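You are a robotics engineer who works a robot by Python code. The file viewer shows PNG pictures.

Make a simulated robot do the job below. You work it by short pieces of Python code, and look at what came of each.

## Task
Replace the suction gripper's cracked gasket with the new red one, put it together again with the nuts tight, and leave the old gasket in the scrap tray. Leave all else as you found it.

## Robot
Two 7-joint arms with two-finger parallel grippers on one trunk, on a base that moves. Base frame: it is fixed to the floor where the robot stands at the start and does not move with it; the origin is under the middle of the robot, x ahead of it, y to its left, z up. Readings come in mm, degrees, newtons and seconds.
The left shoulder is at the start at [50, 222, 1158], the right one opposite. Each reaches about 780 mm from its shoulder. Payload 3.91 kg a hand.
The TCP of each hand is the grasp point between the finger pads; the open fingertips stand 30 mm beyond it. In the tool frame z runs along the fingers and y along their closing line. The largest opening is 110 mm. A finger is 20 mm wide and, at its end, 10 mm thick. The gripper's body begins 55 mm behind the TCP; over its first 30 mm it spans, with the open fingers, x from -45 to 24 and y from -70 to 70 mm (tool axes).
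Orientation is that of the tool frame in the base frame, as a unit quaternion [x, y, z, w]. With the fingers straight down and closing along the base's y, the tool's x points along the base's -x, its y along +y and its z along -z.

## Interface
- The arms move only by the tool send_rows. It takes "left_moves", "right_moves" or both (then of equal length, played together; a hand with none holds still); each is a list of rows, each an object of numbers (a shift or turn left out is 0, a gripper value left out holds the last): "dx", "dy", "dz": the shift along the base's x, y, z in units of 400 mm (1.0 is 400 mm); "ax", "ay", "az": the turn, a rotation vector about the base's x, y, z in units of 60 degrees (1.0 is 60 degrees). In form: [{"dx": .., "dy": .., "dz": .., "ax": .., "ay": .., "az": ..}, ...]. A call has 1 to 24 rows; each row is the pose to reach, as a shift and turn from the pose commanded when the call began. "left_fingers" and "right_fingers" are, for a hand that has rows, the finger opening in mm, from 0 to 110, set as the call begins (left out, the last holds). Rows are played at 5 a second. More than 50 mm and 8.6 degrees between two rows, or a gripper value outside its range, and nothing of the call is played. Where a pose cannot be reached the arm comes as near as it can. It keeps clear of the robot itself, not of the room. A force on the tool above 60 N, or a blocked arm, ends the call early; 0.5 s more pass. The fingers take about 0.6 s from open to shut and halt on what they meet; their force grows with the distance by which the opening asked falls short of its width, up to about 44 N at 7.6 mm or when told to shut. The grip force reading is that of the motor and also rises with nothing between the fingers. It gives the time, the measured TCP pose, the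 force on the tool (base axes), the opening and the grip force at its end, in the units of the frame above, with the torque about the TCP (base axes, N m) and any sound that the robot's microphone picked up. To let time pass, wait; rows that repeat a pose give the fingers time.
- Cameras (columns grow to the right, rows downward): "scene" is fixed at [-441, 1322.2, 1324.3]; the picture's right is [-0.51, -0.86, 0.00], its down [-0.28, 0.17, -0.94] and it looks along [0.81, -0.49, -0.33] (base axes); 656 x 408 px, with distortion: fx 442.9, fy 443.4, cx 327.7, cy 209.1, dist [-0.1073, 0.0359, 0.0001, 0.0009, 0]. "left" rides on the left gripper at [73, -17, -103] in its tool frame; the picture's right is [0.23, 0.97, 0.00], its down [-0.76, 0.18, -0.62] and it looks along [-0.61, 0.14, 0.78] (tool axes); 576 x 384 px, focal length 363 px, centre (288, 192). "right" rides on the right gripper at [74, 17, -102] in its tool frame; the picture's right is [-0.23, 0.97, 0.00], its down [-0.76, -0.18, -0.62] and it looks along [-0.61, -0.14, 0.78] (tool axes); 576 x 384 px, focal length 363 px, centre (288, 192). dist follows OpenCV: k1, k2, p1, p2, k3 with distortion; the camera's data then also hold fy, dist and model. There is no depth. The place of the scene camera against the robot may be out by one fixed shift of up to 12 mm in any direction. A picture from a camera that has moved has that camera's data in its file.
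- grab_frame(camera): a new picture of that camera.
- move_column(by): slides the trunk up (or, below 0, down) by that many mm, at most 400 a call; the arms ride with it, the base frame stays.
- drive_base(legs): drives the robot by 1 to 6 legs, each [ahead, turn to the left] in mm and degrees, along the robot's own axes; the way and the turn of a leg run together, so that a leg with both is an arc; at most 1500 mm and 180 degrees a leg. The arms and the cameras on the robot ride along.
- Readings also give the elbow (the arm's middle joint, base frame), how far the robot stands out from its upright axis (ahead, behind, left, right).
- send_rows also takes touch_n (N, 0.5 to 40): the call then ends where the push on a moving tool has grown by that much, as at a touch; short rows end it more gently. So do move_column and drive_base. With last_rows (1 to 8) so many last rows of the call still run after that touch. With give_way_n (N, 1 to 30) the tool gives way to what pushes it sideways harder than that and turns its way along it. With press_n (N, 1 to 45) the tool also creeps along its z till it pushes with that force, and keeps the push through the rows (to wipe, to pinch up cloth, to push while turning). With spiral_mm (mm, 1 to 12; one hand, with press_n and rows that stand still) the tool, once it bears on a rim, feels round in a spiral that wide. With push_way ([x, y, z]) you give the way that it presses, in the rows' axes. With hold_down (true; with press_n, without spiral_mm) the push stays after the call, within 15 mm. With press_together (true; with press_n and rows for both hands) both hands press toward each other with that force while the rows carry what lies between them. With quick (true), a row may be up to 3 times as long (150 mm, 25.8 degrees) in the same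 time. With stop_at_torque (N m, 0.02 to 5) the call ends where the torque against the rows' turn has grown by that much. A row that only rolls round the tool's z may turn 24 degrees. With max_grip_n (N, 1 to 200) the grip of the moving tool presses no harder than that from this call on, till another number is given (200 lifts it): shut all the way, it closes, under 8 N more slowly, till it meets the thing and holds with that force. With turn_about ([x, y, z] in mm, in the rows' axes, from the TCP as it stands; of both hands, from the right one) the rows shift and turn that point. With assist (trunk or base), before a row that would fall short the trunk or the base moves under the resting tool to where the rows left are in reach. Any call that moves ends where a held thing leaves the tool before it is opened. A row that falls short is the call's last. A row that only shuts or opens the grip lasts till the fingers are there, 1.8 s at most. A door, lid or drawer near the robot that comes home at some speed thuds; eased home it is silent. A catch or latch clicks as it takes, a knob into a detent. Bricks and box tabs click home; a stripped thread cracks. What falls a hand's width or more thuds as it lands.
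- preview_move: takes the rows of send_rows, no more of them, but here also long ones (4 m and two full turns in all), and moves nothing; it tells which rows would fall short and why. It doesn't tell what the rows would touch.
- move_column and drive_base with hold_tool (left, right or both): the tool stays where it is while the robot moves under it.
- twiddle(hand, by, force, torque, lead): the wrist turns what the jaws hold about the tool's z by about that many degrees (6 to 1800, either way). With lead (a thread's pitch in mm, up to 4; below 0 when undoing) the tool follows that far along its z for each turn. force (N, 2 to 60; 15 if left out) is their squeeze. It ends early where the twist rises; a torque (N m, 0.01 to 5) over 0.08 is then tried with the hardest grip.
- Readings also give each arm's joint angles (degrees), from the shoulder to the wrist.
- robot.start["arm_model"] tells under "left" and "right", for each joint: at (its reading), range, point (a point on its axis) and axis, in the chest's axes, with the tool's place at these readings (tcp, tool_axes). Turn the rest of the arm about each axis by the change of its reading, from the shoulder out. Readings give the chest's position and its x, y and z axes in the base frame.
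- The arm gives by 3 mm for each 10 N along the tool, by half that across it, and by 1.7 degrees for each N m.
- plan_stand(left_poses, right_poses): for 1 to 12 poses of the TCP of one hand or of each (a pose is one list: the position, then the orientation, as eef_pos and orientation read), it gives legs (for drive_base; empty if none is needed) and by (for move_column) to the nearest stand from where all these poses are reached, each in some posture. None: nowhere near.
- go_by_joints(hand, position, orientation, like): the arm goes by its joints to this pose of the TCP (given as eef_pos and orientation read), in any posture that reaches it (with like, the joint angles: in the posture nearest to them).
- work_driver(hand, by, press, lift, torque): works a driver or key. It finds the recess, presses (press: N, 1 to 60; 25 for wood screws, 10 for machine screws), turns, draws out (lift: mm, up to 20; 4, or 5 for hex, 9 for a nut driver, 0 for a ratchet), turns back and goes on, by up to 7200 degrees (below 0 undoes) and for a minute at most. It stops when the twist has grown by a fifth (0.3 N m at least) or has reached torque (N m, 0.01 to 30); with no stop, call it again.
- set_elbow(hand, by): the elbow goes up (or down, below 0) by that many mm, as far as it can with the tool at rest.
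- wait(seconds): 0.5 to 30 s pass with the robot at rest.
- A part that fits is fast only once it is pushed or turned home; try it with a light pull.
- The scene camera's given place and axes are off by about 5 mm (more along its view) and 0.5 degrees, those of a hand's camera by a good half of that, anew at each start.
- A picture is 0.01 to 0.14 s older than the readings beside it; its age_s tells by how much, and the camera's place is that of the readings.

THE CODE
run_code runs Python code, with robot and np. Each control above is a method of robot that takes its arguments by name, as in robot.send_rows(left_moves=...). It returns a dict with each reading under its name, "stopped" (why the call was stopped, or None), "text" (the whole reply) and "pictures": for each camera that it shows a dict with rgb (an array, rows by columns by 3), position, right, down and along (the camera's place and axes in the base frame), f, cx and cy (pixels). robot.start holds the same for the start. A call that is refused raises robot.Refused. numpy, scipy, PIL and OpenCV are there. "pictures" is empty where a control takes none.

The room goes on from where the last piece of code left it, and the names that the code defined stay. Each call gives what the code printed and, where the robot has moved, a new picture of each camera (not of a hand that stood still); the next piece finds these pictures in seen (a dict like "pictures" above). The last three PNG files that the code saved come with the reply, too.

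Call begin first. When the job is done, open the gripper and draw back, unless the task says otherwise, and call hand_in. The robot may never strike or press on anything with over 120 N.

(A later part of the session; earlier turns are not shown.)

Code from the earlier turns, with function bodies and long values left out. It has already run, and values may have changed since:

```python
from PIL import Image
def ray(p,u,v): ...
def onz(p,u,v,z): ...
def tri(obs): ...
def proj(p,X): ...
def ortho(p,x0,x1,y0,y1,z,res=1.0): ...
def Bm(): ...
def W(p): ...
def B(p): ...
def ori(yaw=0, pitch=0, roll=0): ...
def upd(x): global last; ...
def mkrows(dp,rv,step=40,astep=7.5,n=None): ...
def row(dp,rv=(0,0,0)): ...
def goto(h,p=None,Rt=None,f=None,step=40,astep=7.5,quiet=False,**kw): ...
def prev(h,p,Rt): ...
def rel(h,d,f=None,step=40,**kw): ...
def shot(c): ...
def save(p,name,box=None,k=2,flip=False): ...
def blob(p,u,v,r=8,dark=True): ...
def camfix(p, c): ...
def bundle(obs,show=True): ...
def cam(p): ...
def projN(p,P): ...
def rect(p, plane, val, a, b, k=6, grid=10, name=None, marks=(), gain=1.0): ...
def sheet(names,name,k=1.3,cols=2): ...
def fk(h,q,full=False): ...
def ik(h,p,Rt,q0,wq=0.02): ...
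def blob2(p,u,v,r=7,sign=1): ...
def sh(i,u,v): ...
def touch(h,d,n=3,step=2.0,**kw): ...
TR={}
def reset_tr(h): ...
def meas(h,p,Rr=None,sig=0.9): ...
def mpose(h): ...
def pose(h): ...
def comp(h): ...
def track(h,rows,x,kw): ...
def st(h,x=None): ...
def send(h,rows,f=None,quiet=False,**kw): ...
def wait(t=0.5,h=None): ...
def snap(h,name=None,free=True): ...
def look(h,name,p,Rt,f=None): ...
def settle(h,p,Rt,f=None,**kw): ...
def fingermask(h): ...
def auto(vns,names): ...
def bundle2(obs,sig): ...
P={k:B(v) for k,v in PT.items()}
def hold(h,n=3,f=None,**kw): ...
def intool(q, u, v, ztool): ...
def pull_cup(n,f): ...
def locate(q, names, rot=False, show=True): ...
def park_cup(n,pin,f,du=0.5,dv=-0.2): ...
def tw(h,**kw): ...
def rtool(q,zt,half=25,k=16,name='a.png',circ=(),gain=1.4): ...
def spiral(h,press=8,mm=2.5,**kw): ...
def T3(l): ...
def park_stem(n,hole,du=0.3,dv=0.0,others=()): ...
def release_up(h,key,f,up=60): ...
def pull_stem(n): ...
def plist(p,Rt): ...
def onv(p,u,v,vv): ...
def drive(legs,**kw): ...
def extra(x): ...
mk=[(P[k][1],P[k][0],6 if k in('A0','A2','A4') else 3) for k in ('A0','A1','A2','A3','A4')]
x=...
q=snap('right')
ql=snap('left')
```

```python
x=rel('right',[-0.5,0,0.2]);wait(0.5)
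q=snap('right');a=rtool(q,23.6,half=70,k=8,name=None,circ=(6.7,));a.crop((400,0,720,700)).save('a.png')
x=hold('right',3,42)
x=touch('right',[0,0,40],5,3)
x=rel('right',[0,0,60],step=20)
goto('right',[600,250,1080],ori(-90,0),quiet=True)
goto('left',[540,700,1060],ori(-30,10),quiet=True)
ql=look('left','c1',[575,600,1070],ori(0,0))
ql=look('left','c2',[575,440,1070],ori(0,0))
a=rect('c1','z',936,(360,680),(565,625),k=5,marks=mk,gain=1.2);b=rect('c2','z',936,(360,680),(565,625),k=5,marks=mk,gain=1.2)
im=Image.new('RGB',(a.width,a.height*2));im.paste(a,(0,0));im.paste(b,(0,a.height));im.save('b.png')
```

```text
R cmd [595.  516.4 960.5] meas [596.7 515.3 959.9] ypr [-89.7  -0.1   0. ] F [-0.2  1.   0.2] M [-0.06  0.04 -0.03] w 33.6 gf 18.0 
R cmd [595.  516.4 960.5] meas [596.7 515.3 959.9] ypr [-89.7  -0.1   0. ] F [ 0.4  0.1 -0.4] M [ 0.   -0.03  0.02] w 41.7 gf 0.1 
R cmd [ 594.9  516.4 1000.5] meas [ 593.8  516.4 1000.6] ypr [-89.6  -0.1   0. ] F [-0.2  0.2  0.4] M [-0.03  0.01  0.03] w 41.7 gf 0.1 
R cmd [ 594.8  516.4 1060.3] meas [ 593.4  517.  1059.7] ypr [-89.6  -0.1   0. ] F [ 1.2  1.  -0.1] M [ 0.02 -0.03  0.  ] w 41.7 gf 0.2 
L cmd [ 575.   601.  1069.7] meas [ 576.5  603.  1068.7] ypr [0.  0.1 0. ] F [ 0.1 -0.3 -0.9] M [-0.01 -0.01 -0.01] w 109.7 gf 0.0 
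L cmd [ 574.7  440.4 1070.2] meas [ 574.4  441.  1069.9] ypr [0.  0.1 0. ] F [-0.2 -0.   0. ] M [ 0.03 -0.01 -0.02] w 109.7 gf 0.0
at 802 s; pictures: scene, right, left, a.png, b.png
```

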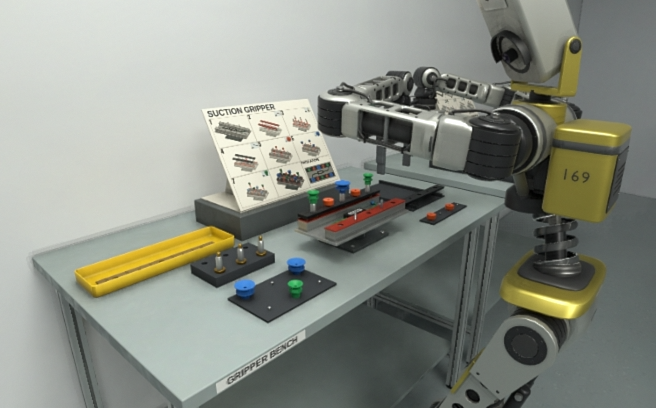

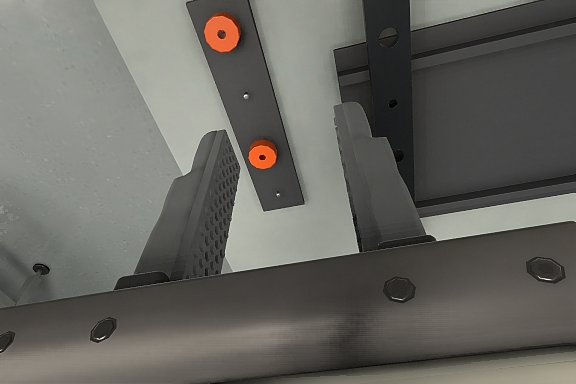

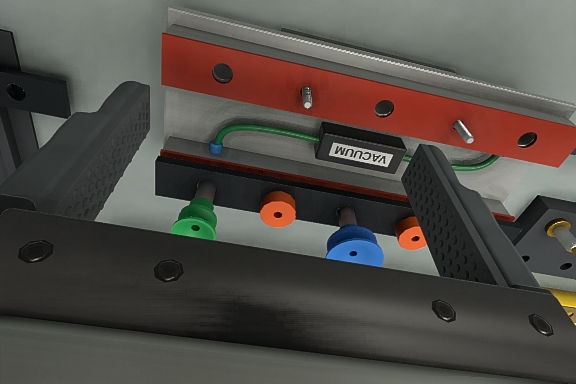

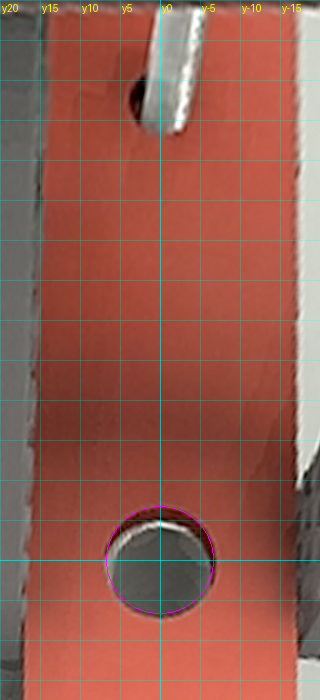

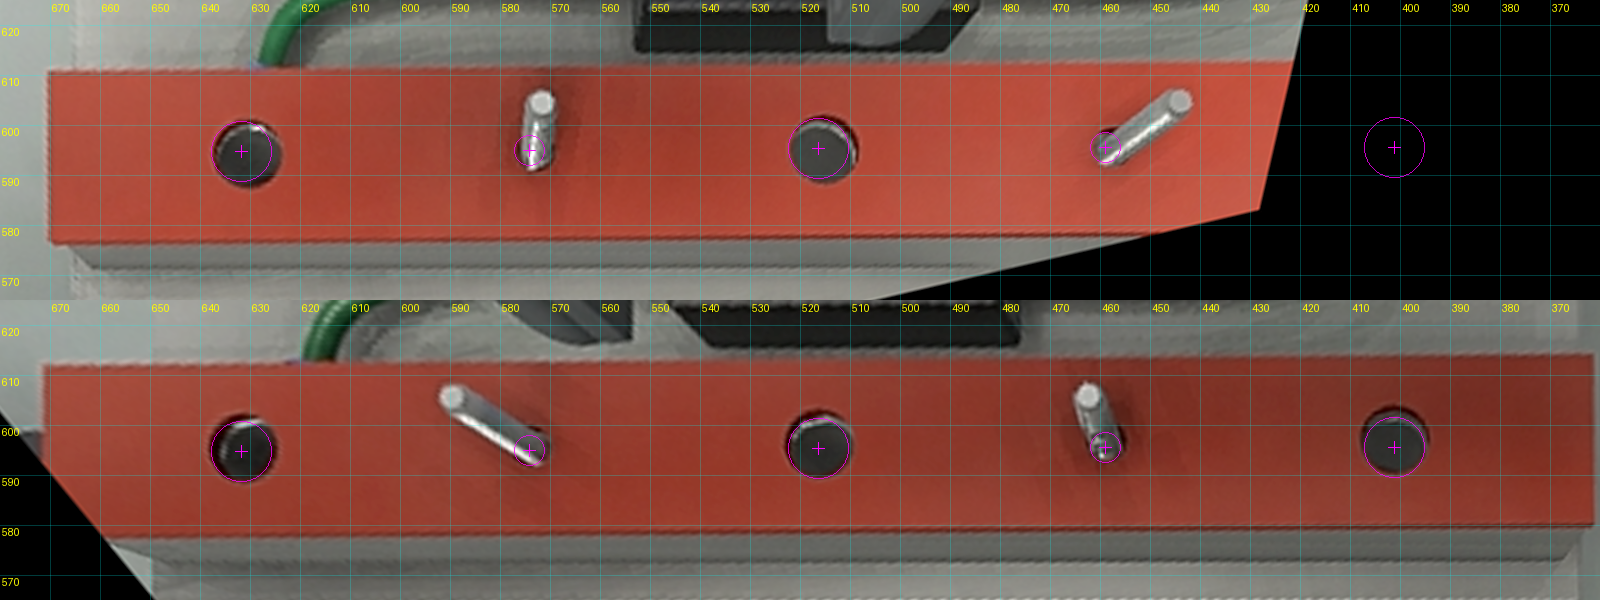

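```python
def get_stem(hole):
    goto('left',[640,780,1060],ori(0,0),f=32,quiet=True);snap('left')
    goto('left',[P[hole][0],P[hole][1],1020],ori(0,0),quiet=True);snap('left')
    settle('left',[P[hole][0]-.2,P[hole][1]-.2,960],ori(0,0))
    x=touch('left',[0,0,-45],5,4)
    if x['stopped']: return False
    q=snap('left');a=rtool(q,B(q['tcp'])[2]-920.7,circ=(4,),name=None,k=10)
    x=hold('left',5,0,max_grip_n=30)
    x=touch('left',[0,0,30],6,2)
    if x['stopped']: return False
    x=rel('left',[0,0,110],step=25)
    q=snap('left');b=rtool(q,-5.7,circ=(4,),name=None,k=10)
    im=Image.new('RGB',(1000,500));im.paste(a,(0,0));im.paste(b,(500,0));im.save('a.png');return True
def hover_stem(n,du=0,dv=0):
    goto('left',[620,720,1070],ori(0,0),quiet=True)
    goto('left',[P[n][0],P[n][1],1070],ori(0,0),quiet=True);snap('left')
    settle('left',[P[n][0]+du,P[n][1]+dv,1025],ori(0,0))
    q=snap('left');v=P[n][1]
    rect(q,'z',936,(v-75,v+75),(565,625),k=10,marks=mk,gain=1.2,name='b.png')
if get_stem('H0'): hover_stem('A0')
```

```text
L cmd [710.1 786.6 960. ] meas [709.6 786.4 960.8] ypr [ 0. -0.  0.] F [ 0.   0.1 -0.1] M [ 0.02 -0.01  0.01] w 32.5 gf 0.0 
L cmd [710.3 786.4 915. ] meas [711.3 784.8 915.1] ypr [ 0. -0.  0.] F [-0.2 -0.5  0.6] M [-0.01 -0.04  0.  ] w 32.5 gf 0.0 
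L cmd [710.4 786.2 915.2] meas [711.3 785.4 915.1] ypr [ 0. -0.  0.] F [-0.8 -0.1  0.4] M [ 0.02 -0.01  0.  ] w 12.8 gf 26.3 
L cmd [710.5 786.1 945.2] meas [711.8 785.8 944.8] ypr [-0. -0. -0.] F [ 0.8  0.2 -1.2] M [0.   0.01 0.  ] w 12.8 gf 26.7 
L cmd [ 710.4  786.2 1055.1] meas [ 709.6  786.8 1054.8] ypr [-0. -0. -0.] F [-0.2 -0.4 -0.4] M [-0.03 -0.    0.03] w 12.8 gf 25.8 
L cmd [ 595.7  401.1 1024.9] meas [ 596.2  401.3 1024.3] ypr [ 0. -0.  0.] F [ 0.4  0.6 -1.3] M [-0.03  0.02  0.01] w 12.8 gf 26.4
at 823 s; pictures: scene, left, a.png, b.png
```

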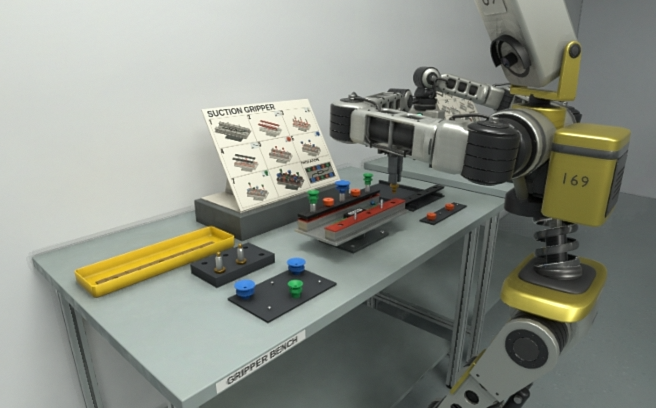

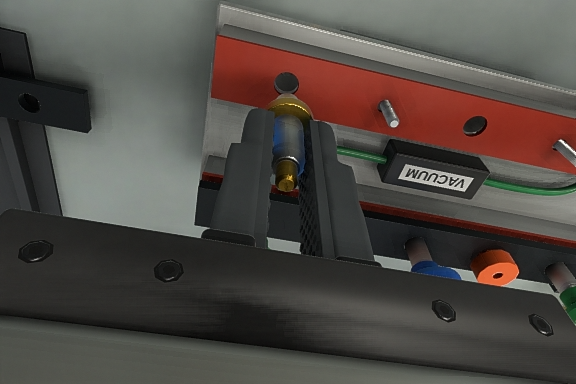

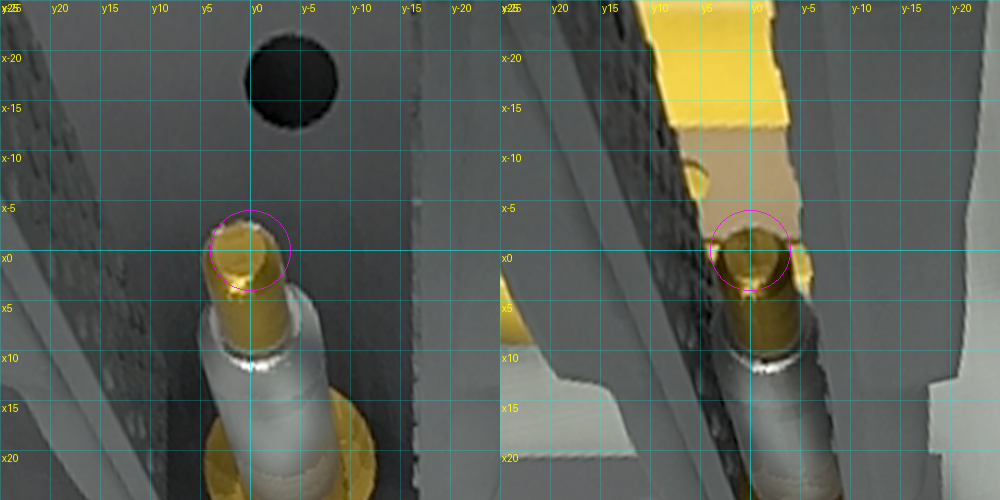

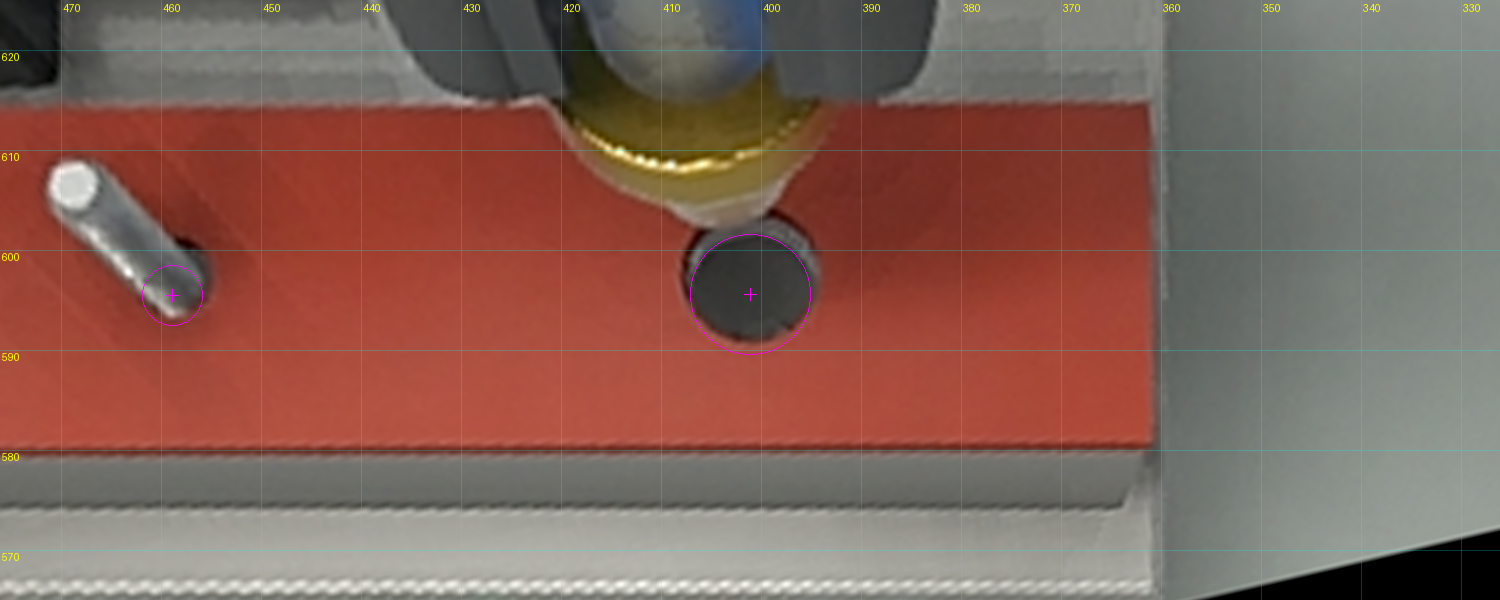

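```python
x=rel('left',[1.3,0,0],quiet=True)
x=touch('left',[0,0,-22],4,3)
x=touch('left',[0,0,-31],4,1.3)
wait(0.5,'left')
```

```text
L cmd [ 596.9  401.1 1002.7] meas [ 596.1  401.8 1002. ] ypr [ 0.1 -0.   0. ] F [ 0.2  0.2 -0.6] M [-0.01  0.01 -0.03] w 12.8 gf 26.0 
L cmd [596.8 401.1 975.7] meas [596.1 400.7 975.7] ypr [ 0.1 -0.   0. ] F [0.2 0.6 0.1] M [ 0.   -0.02  0.03] w 12.8 gf 26.9 STOP: stopped in row 23 (left hand): the force on the tool changed by as much as was asked; the commanded pose now l
L cmd [596.8 401.1 975.7] meas [596.1 400.7 975.7] ypr [ 0.1 -0.   0. ] F [0.7 0.2 0.3] M [-0.03 -0.    0.  ] w 12.8 gf 27.1
at 831 s; pictures: scene, left
```

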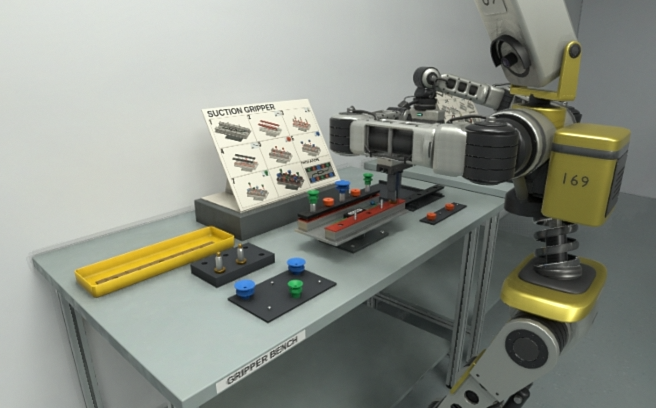

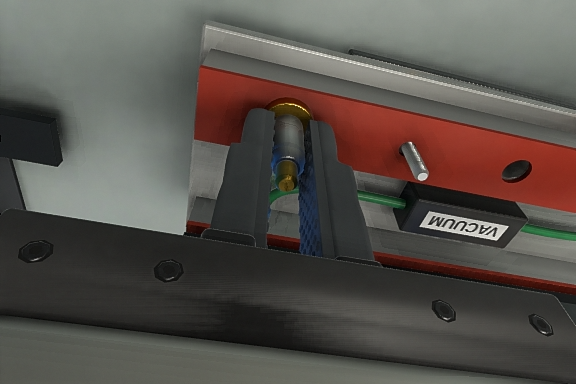

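```python
release_up('left','I0',32,85)
if get_stem('H1'): hover_stem('A2',0.6)
```

```text
L cmd [ 597.   401.1 1060.7] meas [ 598.4  401.  1060.7] ypr [ 0.1 -0.   0. ] F [ 0.1 -0.4  0.5] M [-0.01 -0.02 -0.04] w 31.9 gf 0.0 
L cmd [710.  846.8 960.1] meas [709.9 847.8 961.1] ypr [ 0. -0.  0.] F [-1.2 -0.5  0.4] M [ 0.    0.   -0.03] w 31.9 gf 0.1 
L cmd [710.  846.7 915.1] meas [710.2 846.1 915. ] ypr [ 0. -0.  0.] F [ 0.1 -0.   0.3] M [0.01 0.02 0.  ] w 31.9 gf 0.1 
L cmd [710.  846.7 915.1] meas [710.2 846.  914.9] ypr [ 0.1 -0.   0. ] F [-0.2 -0.6 -0.1] M [0.   0.   0.02] w 12.8 gf 28.1 
L cmd [710.  846.8 945.2] meas [709.8 847.3 945.9] ypr [ 0.1 -0.1  0. ] F [ 0.1 -0.4 -1. ] M [-0.04  0.    0.01] w 12.8 gf 28.0 
L cmd [ 709.8  846.6 1054.9] meas [ 708.6  845.6 1053.1] ypr [ 0.  -0.1  0. ] F [ 0.7 -0.7 -1.1] M [-0.04 -0.02 -0.03] w 12.8 gf 28.0 
L cmd [ 595.9  516.4 1025. ] meas [ 596.3  516.6 1025.2] ypr [-0.  0. -0.] F [ 0.3 -0.3  0.2] M [-0.04 -0.03 -0.03] w 12.8 gf 28.2
at 855 s; pictures: scene, left, a.png, b.png
```

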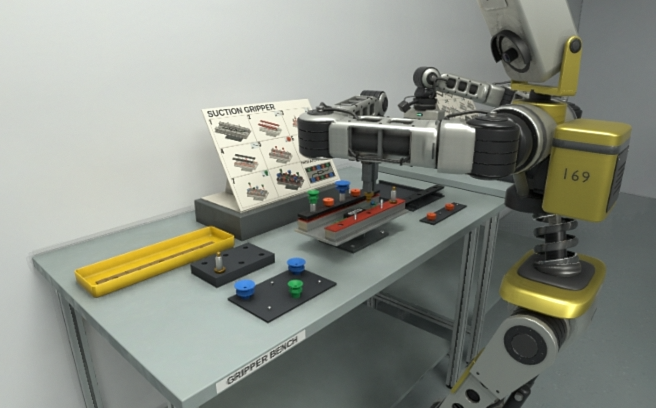

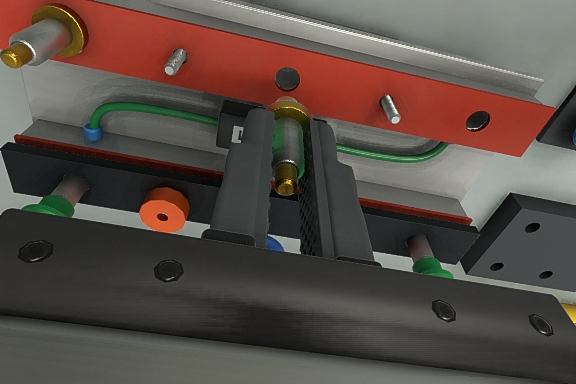

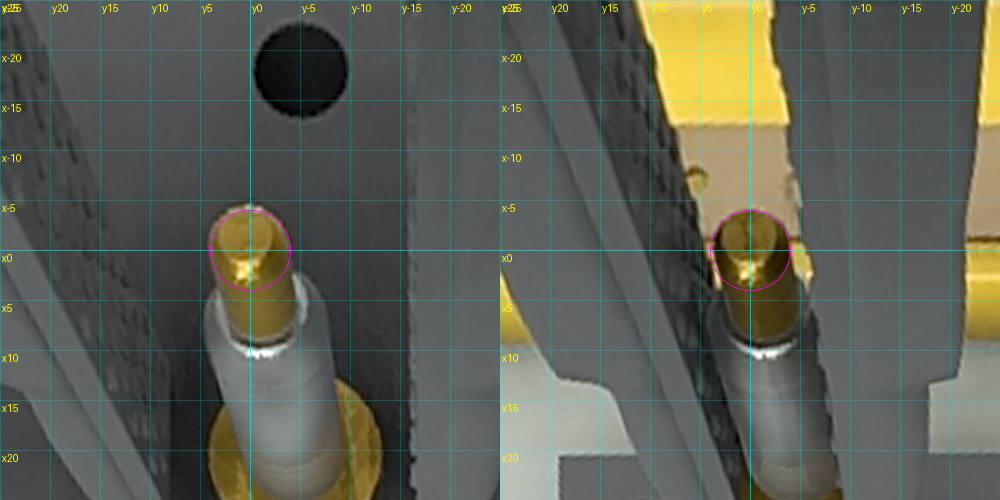

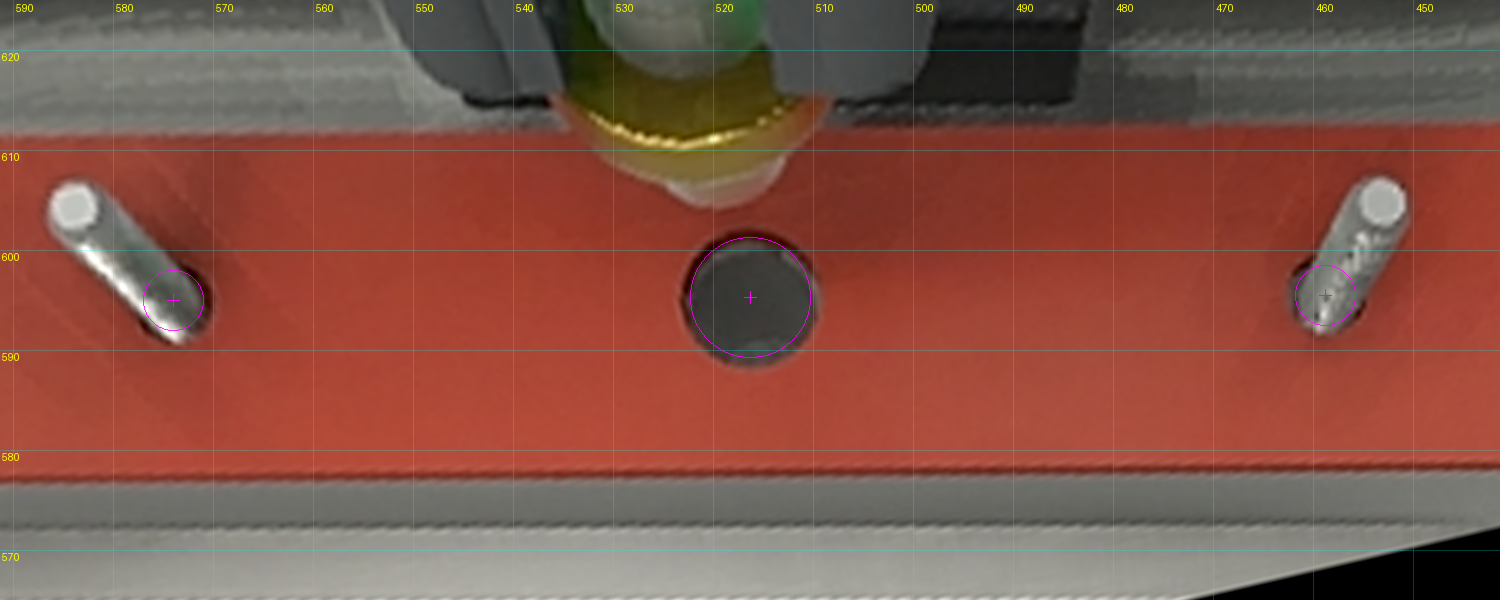

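```python
x=rel('left',[-1.5,0,0],quiet=True)
x=touch('left',[0,0,-22],4,3)
x=touch('left',[0,0,-31],4,1.3)
wait(0.5,'left')
if B(TR['left']['p'])[2]<978.5:
    release_up('left','I2',32,85)
    if get_stem('H2'): hover_stem('A4',0)
```

```text
L cmd [ 594.5  516.6 1002.9] meas [ 596.2  517.6 1001.6] ypr [-0.   0.1 -0. ] F [ 0.4  0.7 -1.6] M [-0.02 -0.   -0.01] w 12.8 gf 28.1 
L cmd [594.5 516.5 990.2] meas [594.4 515.7 990.2] ypr [-0.   0.1  0. ] F [ 0.  -0.3  0.5] M [0.05 0.04 0.04] w 12.8 gf 27.9 STOP: stopped in row 12 (left hand): the force on the tool changed by as much as was asked; the commanded pose now l
L cmd [594.5 516.5 990.2] meas [594.8 515.7 990.3] ypr [-0.   0.1  0. ] F [-2.1  0.   0.6] M [ 0.01  0.16 -0.04] w 12.8 gf 27.9
at 860 s; pictures: scene, left
```

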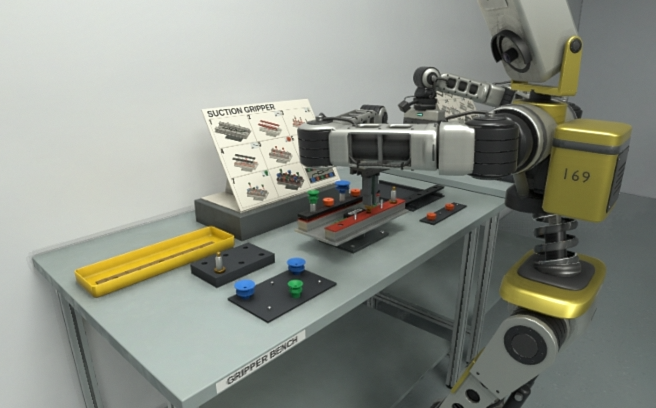

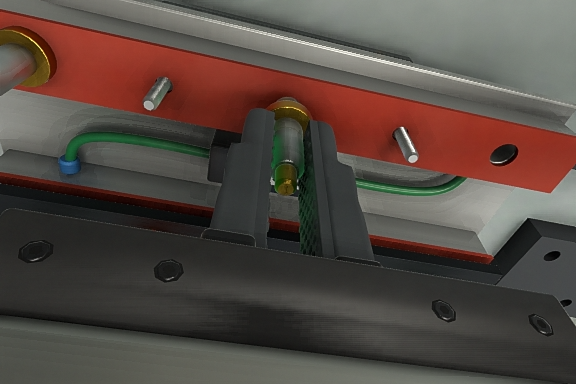

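```python
x=rel('left',[-0.6,0,0],quiet=True)
x=touch('left',[0,0,-18],5,1.2)
wait(0.5,'left')
if B(TR['left']['p'])[2]<978.5:
    release_up('left','I2',32,85)
    if get_stem('H2'): hover_stem('A4',0)
```

```text
L cmd [594.1 516.4 975. ] meas [596.  515.5 975. ] ypr [-0.   0.1 -0. ] F [0.  0.7 0.3] M [-0.01  0.    0.01] w 12.8 gf 27.9 STOP: stopped in row 15 (left hand): the force on the tool changed by as much as was asked; the commanded pose now l
L cmd [594.1 516.4 975. ] meas [596.  515.5 975. ] ypr [-0.   0.1 -0. ] F [-0.2 -0.4 -0.1] M [ 0.03  0.04 -0.03] w 12.8 gf 28.2 
L cmd [ 594.2  516.3 1060.5] meas [ 595.8  515.3 1061. ] ypr [-0.   0.1 -0. ] F [0.3 0.2 0.6] M [ 0.03 -0.01  0.01] w 31.7 gf 0.1 
L cmd [710.2 907.4 960.2] meas [710.3 908.3 961.2] ypr [-0. -0.  0.] F [0.2 0.4 0. ] M [-0.02 -0.   -0.01] w 31.7 gf 0.0 
L cmd [710.4 907.4 915.2] meas [711.8 907.9 915.6] ypr [-0. -0.  0.] F [0.3 0.7 0.5] M [ 0.02  0.03 -0.05] w 31.7 gf 0.1 
L cmd [710.4 907.4 915.3] meas [712.2 907.6 915.2] ypr [-0.  -0.   0.1] F [ 1.1 -0.1  1. ] M [ 0.   -0.03  0.01] w 12.8 gf 29.3 
L cmd [710.6 907.5 945.3] meas [711.8 909.1 945.3] ypr [-0.  -0.   0.1] F [-0.3 -0.1 -0.6] M [-0.03 -0.01  0.  ] w 12.8 gf 29.6 
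L cmd [ 710.7  907.6 1055.4] meas [ 711.4  908.3 1056.7] ypr [-0.1 -0.   0.1] F [ 0.5  0.5 -0.8] M [-0.02  0.04  0.01] w 12.8 gf 29.5 
L cmd [ 594.8  631.6 1025. ] meas [ 597.   631.2 1025. ] ypr [ 0. -0. -0.] F [ 0.7  0.1 -1.2] M [-0.03  0.01  0.  ] w 12.8 gf 29.4
at 886 s; pictures: scene, left, a.png, b.png
```

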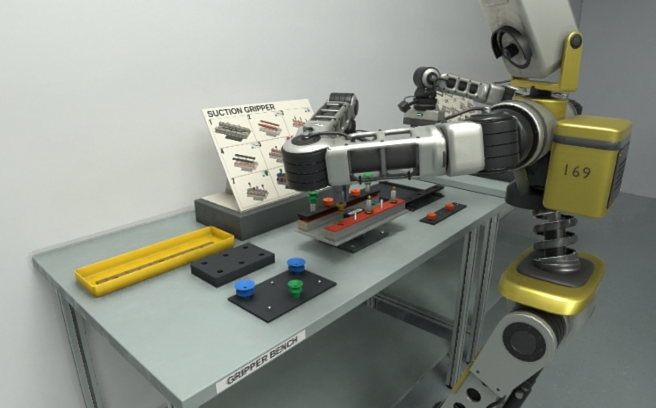

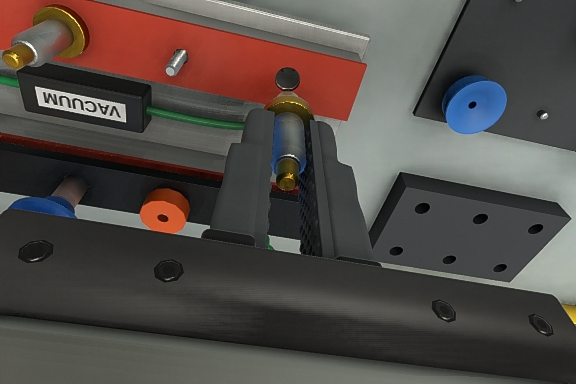

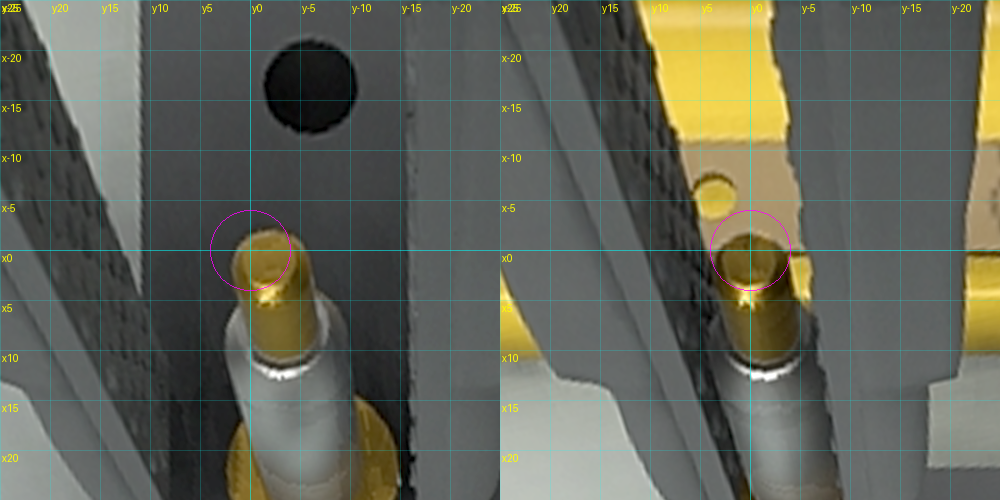

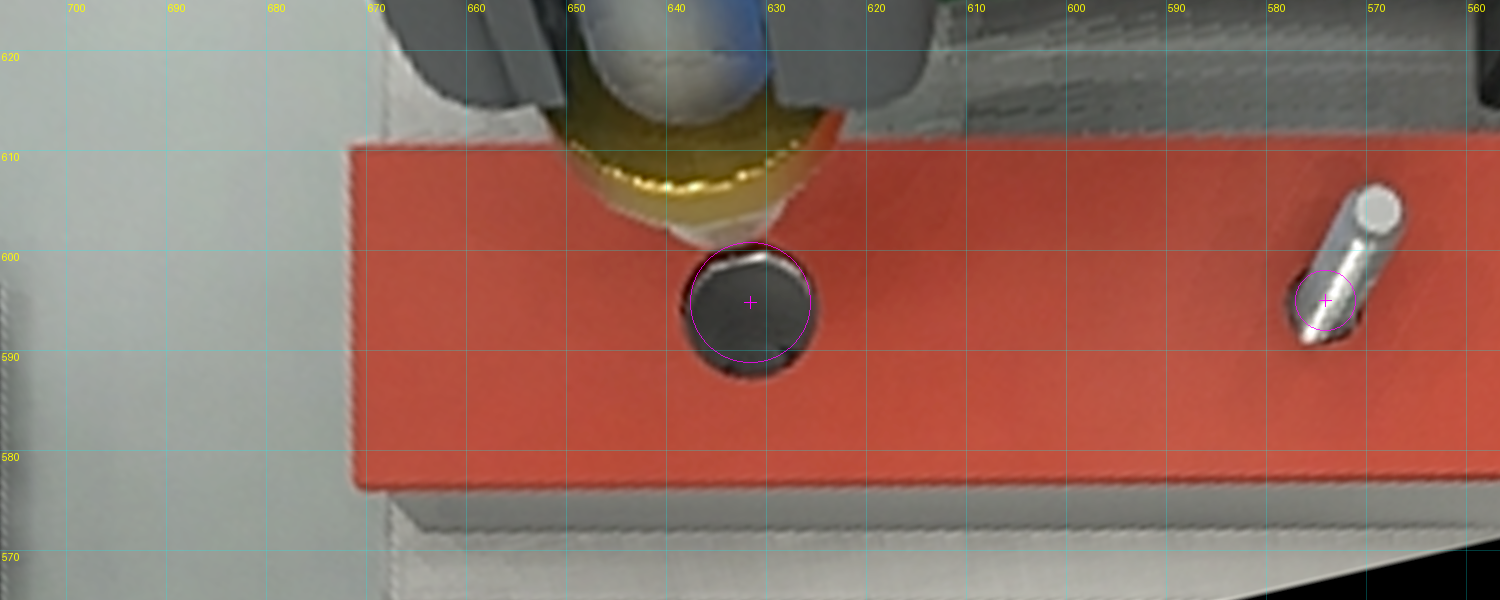

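```python
x=touch('left',[0,0,-22],4,3)
x=touch('left',[0,0,-31],4,1.3)
wait(0.5,'left')
if B(TR['left']['p'])[2]<978.5:
    release_up('left','I4',32,85)
    goto('left',[540,720,1060],ori(-45,15),f=110,quiet=True)
    ql=look('left','w4',[525,665,1000],ori(-50,30));save(ql,'b.png',box=(0,0,576,290),k=2.5,flip=True)
```

```text
L cmd [ 594.9  631.6 1003.1] meas [ 596.1  631.  1003.5] ypr [-0. -0.  0.] F [ 0.8  0.4 -0.3] M [-0.02  0.02 -0.01] w 12.8 gf 29.8 
L cmd [594.9 631.6 993.3] meas [595.  631.5 993.3] ypr [-0. -0.  0.] F [-0.8 -0.1 -0.9] M [-0.02 -0.02 -0.01] w 12.8 gf 29.5 STOP: stopped in row 10 (left hand): the force on the tool changed by as much as was asked; the commanded pose now l
L cmd [594.9 631.6 993.3] meas [595.2 631.4 993.5] ypr [-0. -0.  0.] F [ 0.3 -0.4 -0.6] M [ 0.01  0.03 -0.01] w 12.8 gf 29.8
at 892 s; pictures: scene, left
```

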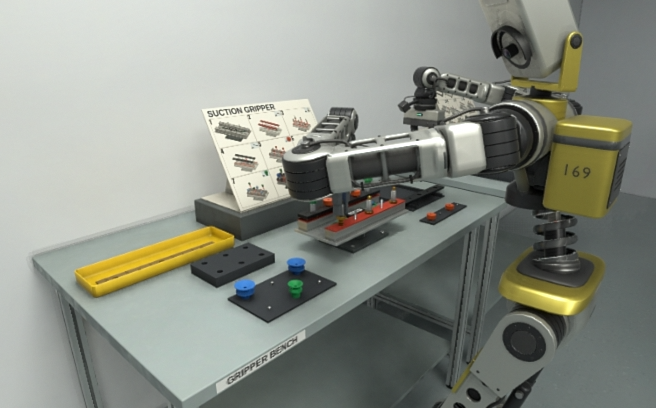

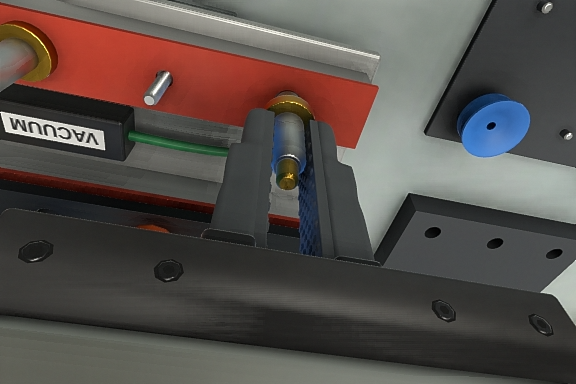

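```python
for i in range(4):
    x=rel('left',[0,0,-1.2],quiet=True);x=wait(0.5,'left')
    if x['left_contact_force'][2]>6: break
q=snap('left');rect(q,'z',936,(610,655),(575,615),k=20,marks=mk,gain=1.4,name='b.png',grid=5)
```

```text
L cmd [594.9 631.6 992.1] meas [595.5 631.3 993.3] ypr [-0. -0.  0.] F [0.5 0.  0.4] M [0.01 0.03 0.02] w 12.8 gf 29.6 
L cmd [595.  631.6 991.2] meas [595.7 631.6 991.6] ypr [-0.  0.  0.] F [0.8 0.7 1.2] M [ 0.03 -0.07 -0.03] w 12.8 gf 29.8 
L cmd [595.  631.6 990. ] meas [596.1 631.6 991.2] ypr [-0.  0.  0.] F [ 1.2 -0.5  1.5] M [-0.02 -0.05  0.02] w 12.8 gf 29.8 
L cmd [595.  631.6 988.9] meas [594.9 632.2 988.8] ypr [-0.  0.  0.] F [ 1.2 -0.6  0.2] M [-0.02 -0.04  0.  ] w 12.8 gf 29.4
at 896 s; pictures: scene, left, b.png
```

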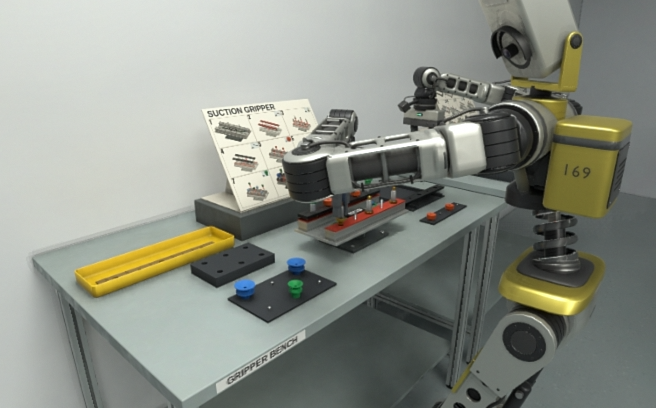

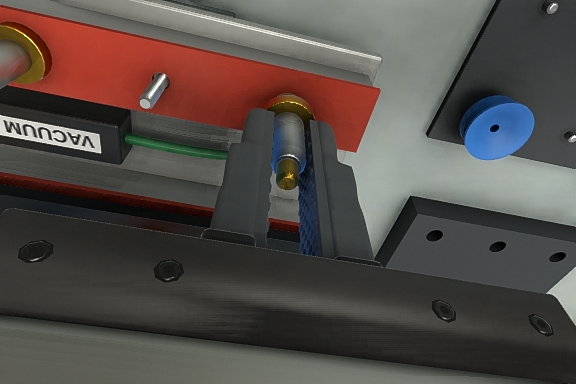

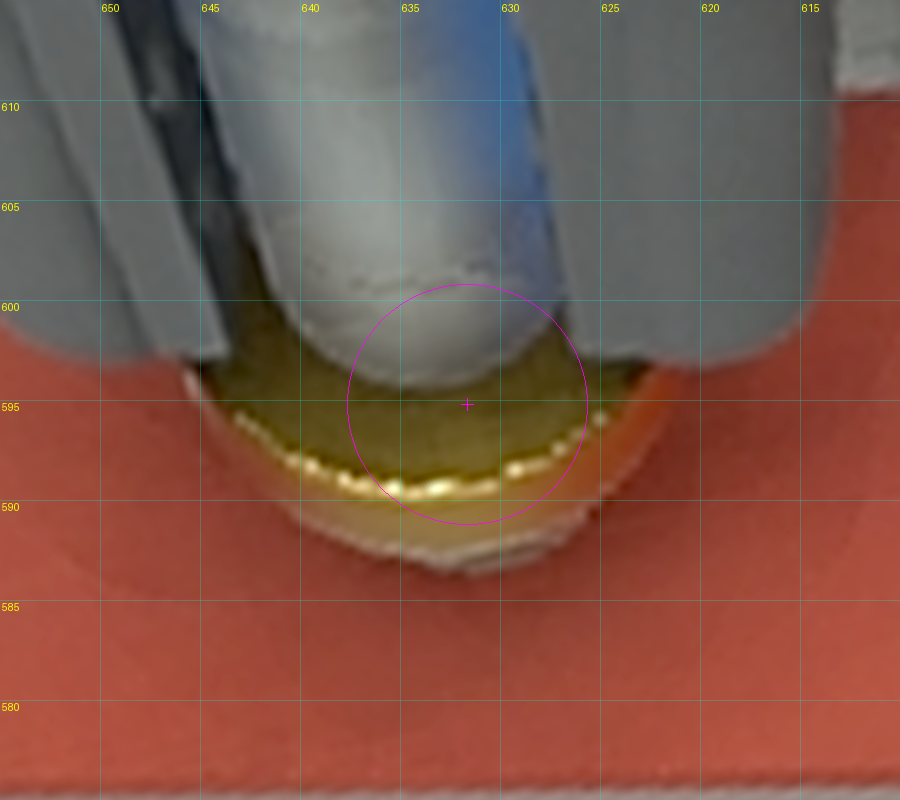

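```python
x=rel('left',[0.3,0,0],quiet=True)
x=touch('left',[0,0,-17],5,1.2)
wait(0.5,'left')
if B(TR['left']['p'])[2]<978.5:
    release_up('left','I4',32,85)
    goto('left',[540,720,1060],ori(-45,15),f=110,quiet=True)
    ql=look('left','w4',[525,665,1000],ori(-50,30));save(ql,'b.png',box=(0,0,576,290),k=2.5,flip=True)
```

```text
L cmd [595.3 631.7 975.4] meas [595.9 631.9 975.4] ypr [-0.  0.  0.] F [ 1.  -0.9 -0.5] M [-0.08 -0.03 -0.01] w 12.8 gf 29.4 STOP: stopped in row 14 (left hand): the force on the tool changed by as much as was asked; the commanded pose now l
L cmd [595.3 631.7 975.4] meas [595.8 632.  975.4] ypr [-0.  0.  0.] F [ 2.1 -1.4 -1.3] M [-0.07 -0.08 -0.01] w 12.8 gf 29.5 
L cmd [ 595.4  631.8 1060. ] meas [ 595.7  632.1 1058.5] ypr [ 0.   0.1 -0. ] F [-0.3 -0.3  0.6] M [ 0.01 -0.04 -0.01] w 31.8 gf 0.0 
L cmd [ 524.9  665.2 1000.5] meas [ 525.3  666.  1001.6] ypr [-50.   30.   -0.1] F [ 0.8 -0.4  0.1] M [-0.02  0.01 -0.03] w 109.7 gf 0.0
at 906 s; pictures: scene, left, b.png
```

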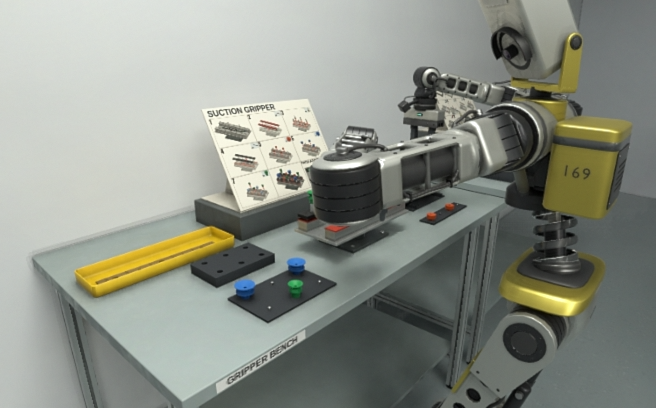

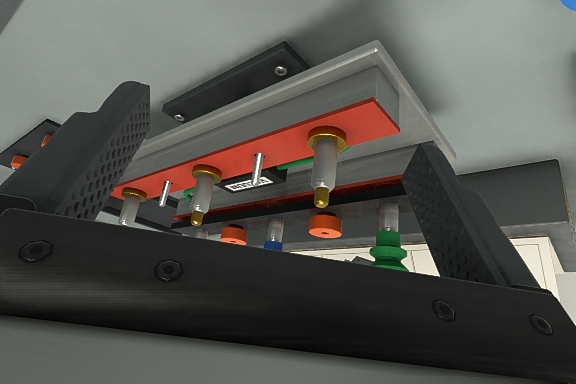

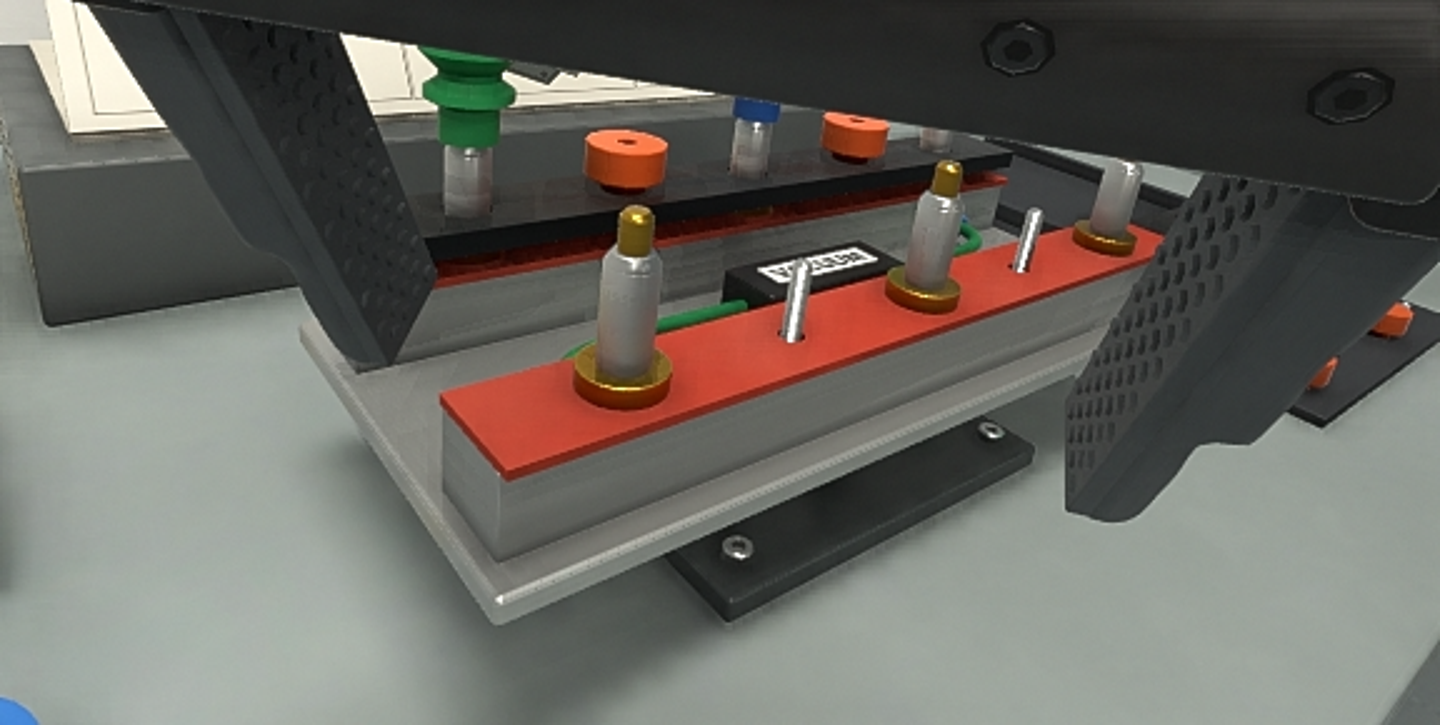

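```python
goto('left',[520,700,1005],ori(-55,30),quiet=True)
goto('right',[680,108,1000],ori(-90,0),f=48,quiet=True);snap('right')
settle('right',[680,108,935],ori(-90,0))
q=snap('right');rtool(q,B(q['tcp'])[2]-875.4,half=90,k=6,name='a.png',circ=(7.7,),gain=2.0)
```

```text
R cmd [680.2 108.  935. ] meas [681.6 107.9 935.1] ypr [-90.   0.   0.] F [-0.6 -0.   0.9] M [-0.01 -0.03 -0.01] w 47.7 gf 0.0
at 910 s; pictures: scene, right, left, a.png
```

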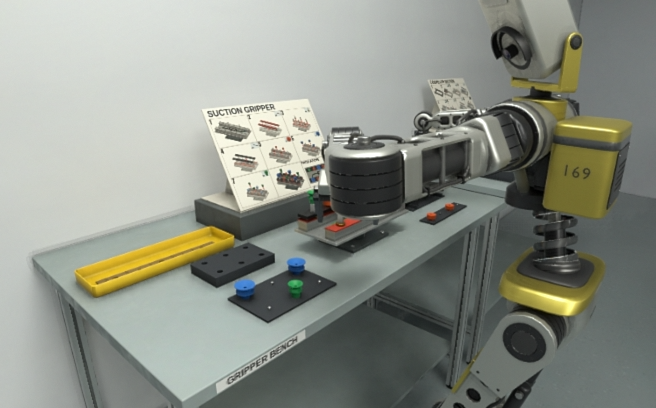

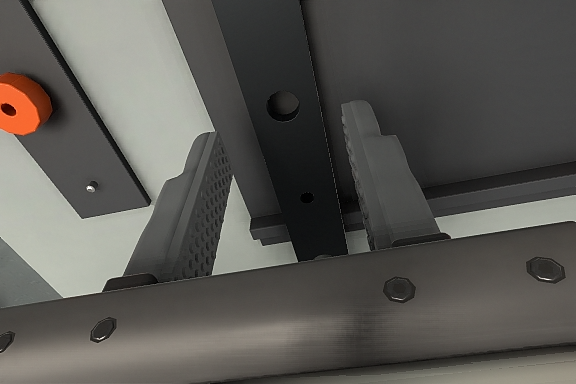

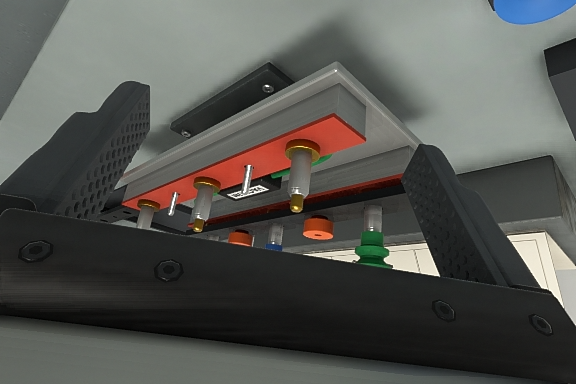

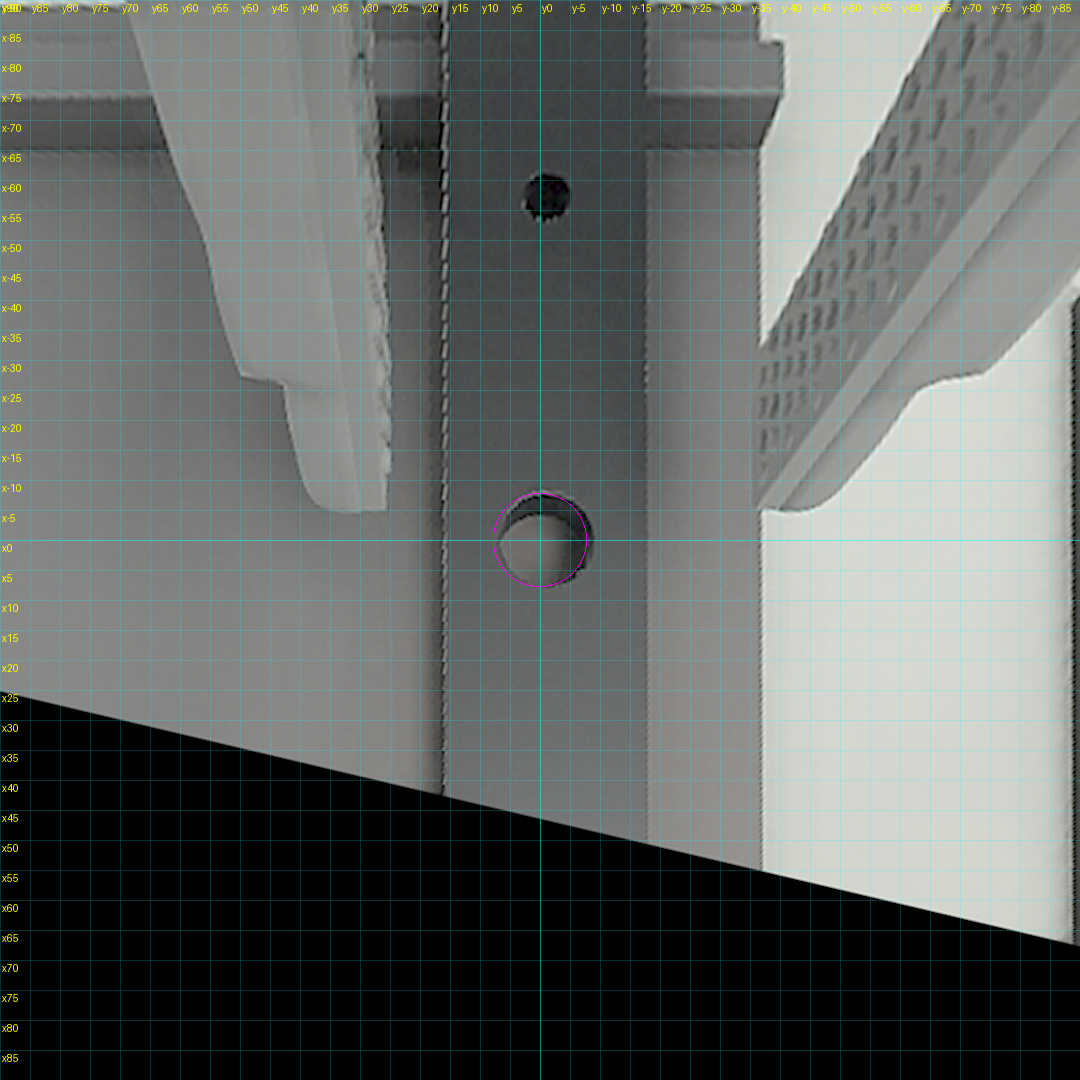

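```python
x=rel('right',[-0.9,0,0],quiet=True)
x=touch('right',[0,0,-40.3],5,4)
x=hold('right',5,0,max_grip_n=200)
x=touch('right',[0,0,20],8,2)
x=rel('right',[0,0,145],step=25)
goto('right',[595.2,516.4,1060],ori(-89.8,0),step=30,quiet=True);snap('right')
settle('right',[595.2,516.4,1030],ori(-89.8,0))
settle('right',[595.2,516.4,1014],ori(-89.8,0))
q=snap('right','strip3');rtool(q,19.4,half=70,k=7,name='a.png',circ=(7.7,),gain=1.8)
ql=snap('left');save(ql,'b.png',box=(0,0,576,290),k=2.5,flip=True)
```

```text
R cmd [679.6 107.8 894.4] meas [680.2 106.1 892.4] ypr [-90.   0.   0.] F [-0.5  0.2  0.4] M [-0.01 -0.04  0.  ] w 47.7 gf 0.1 
R cmd [679.6 107.8 894.3] meas [679.5 107.5 893.4] ypr [-90.   0.   0.] F [-0.3 -0.3  0. ] M [-0.01 -0.02 -0.03] w 33.7 gf 44.3 
R cmd [679.7 107.8 914.5] meas [680.5 107.3 916.3] ypr [-90.   0.   0.] F [ 0.2  0.2 -1.8] M [ 0.04 -0.02  0.01] w 33.7 gf 43.4 
R cmd [ 679.6  107.5 1059.3] meas [ 678.9  105.8 1057.9] ypr [-90.   0.   0.] F [-0.5 -0.  -1.2] M [ 0.04 -0.01  0.02] w 33.7 gf 44.0 
R cmd [ 595.2  516.4 1030.1] meas [ 595.2  516.3 1030.1] ypr [-89.8   0.   -0. ] F [ 0.6 -0.9 -1.7] M [-0.01  0.01  0.02] w 33.7 gf 44.4 
R cmd [ 595.2  516.4 1014. ] meas [ 594.5  517.3 1012.8] ypr [-89.8  -0.    0. ] F [ 0.3 -0.4 -2.8] M [0.01 0.04 0.01] w 33.7 gf 43.5
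at 925 s; pictures: scene, right, a.png, b.png
```

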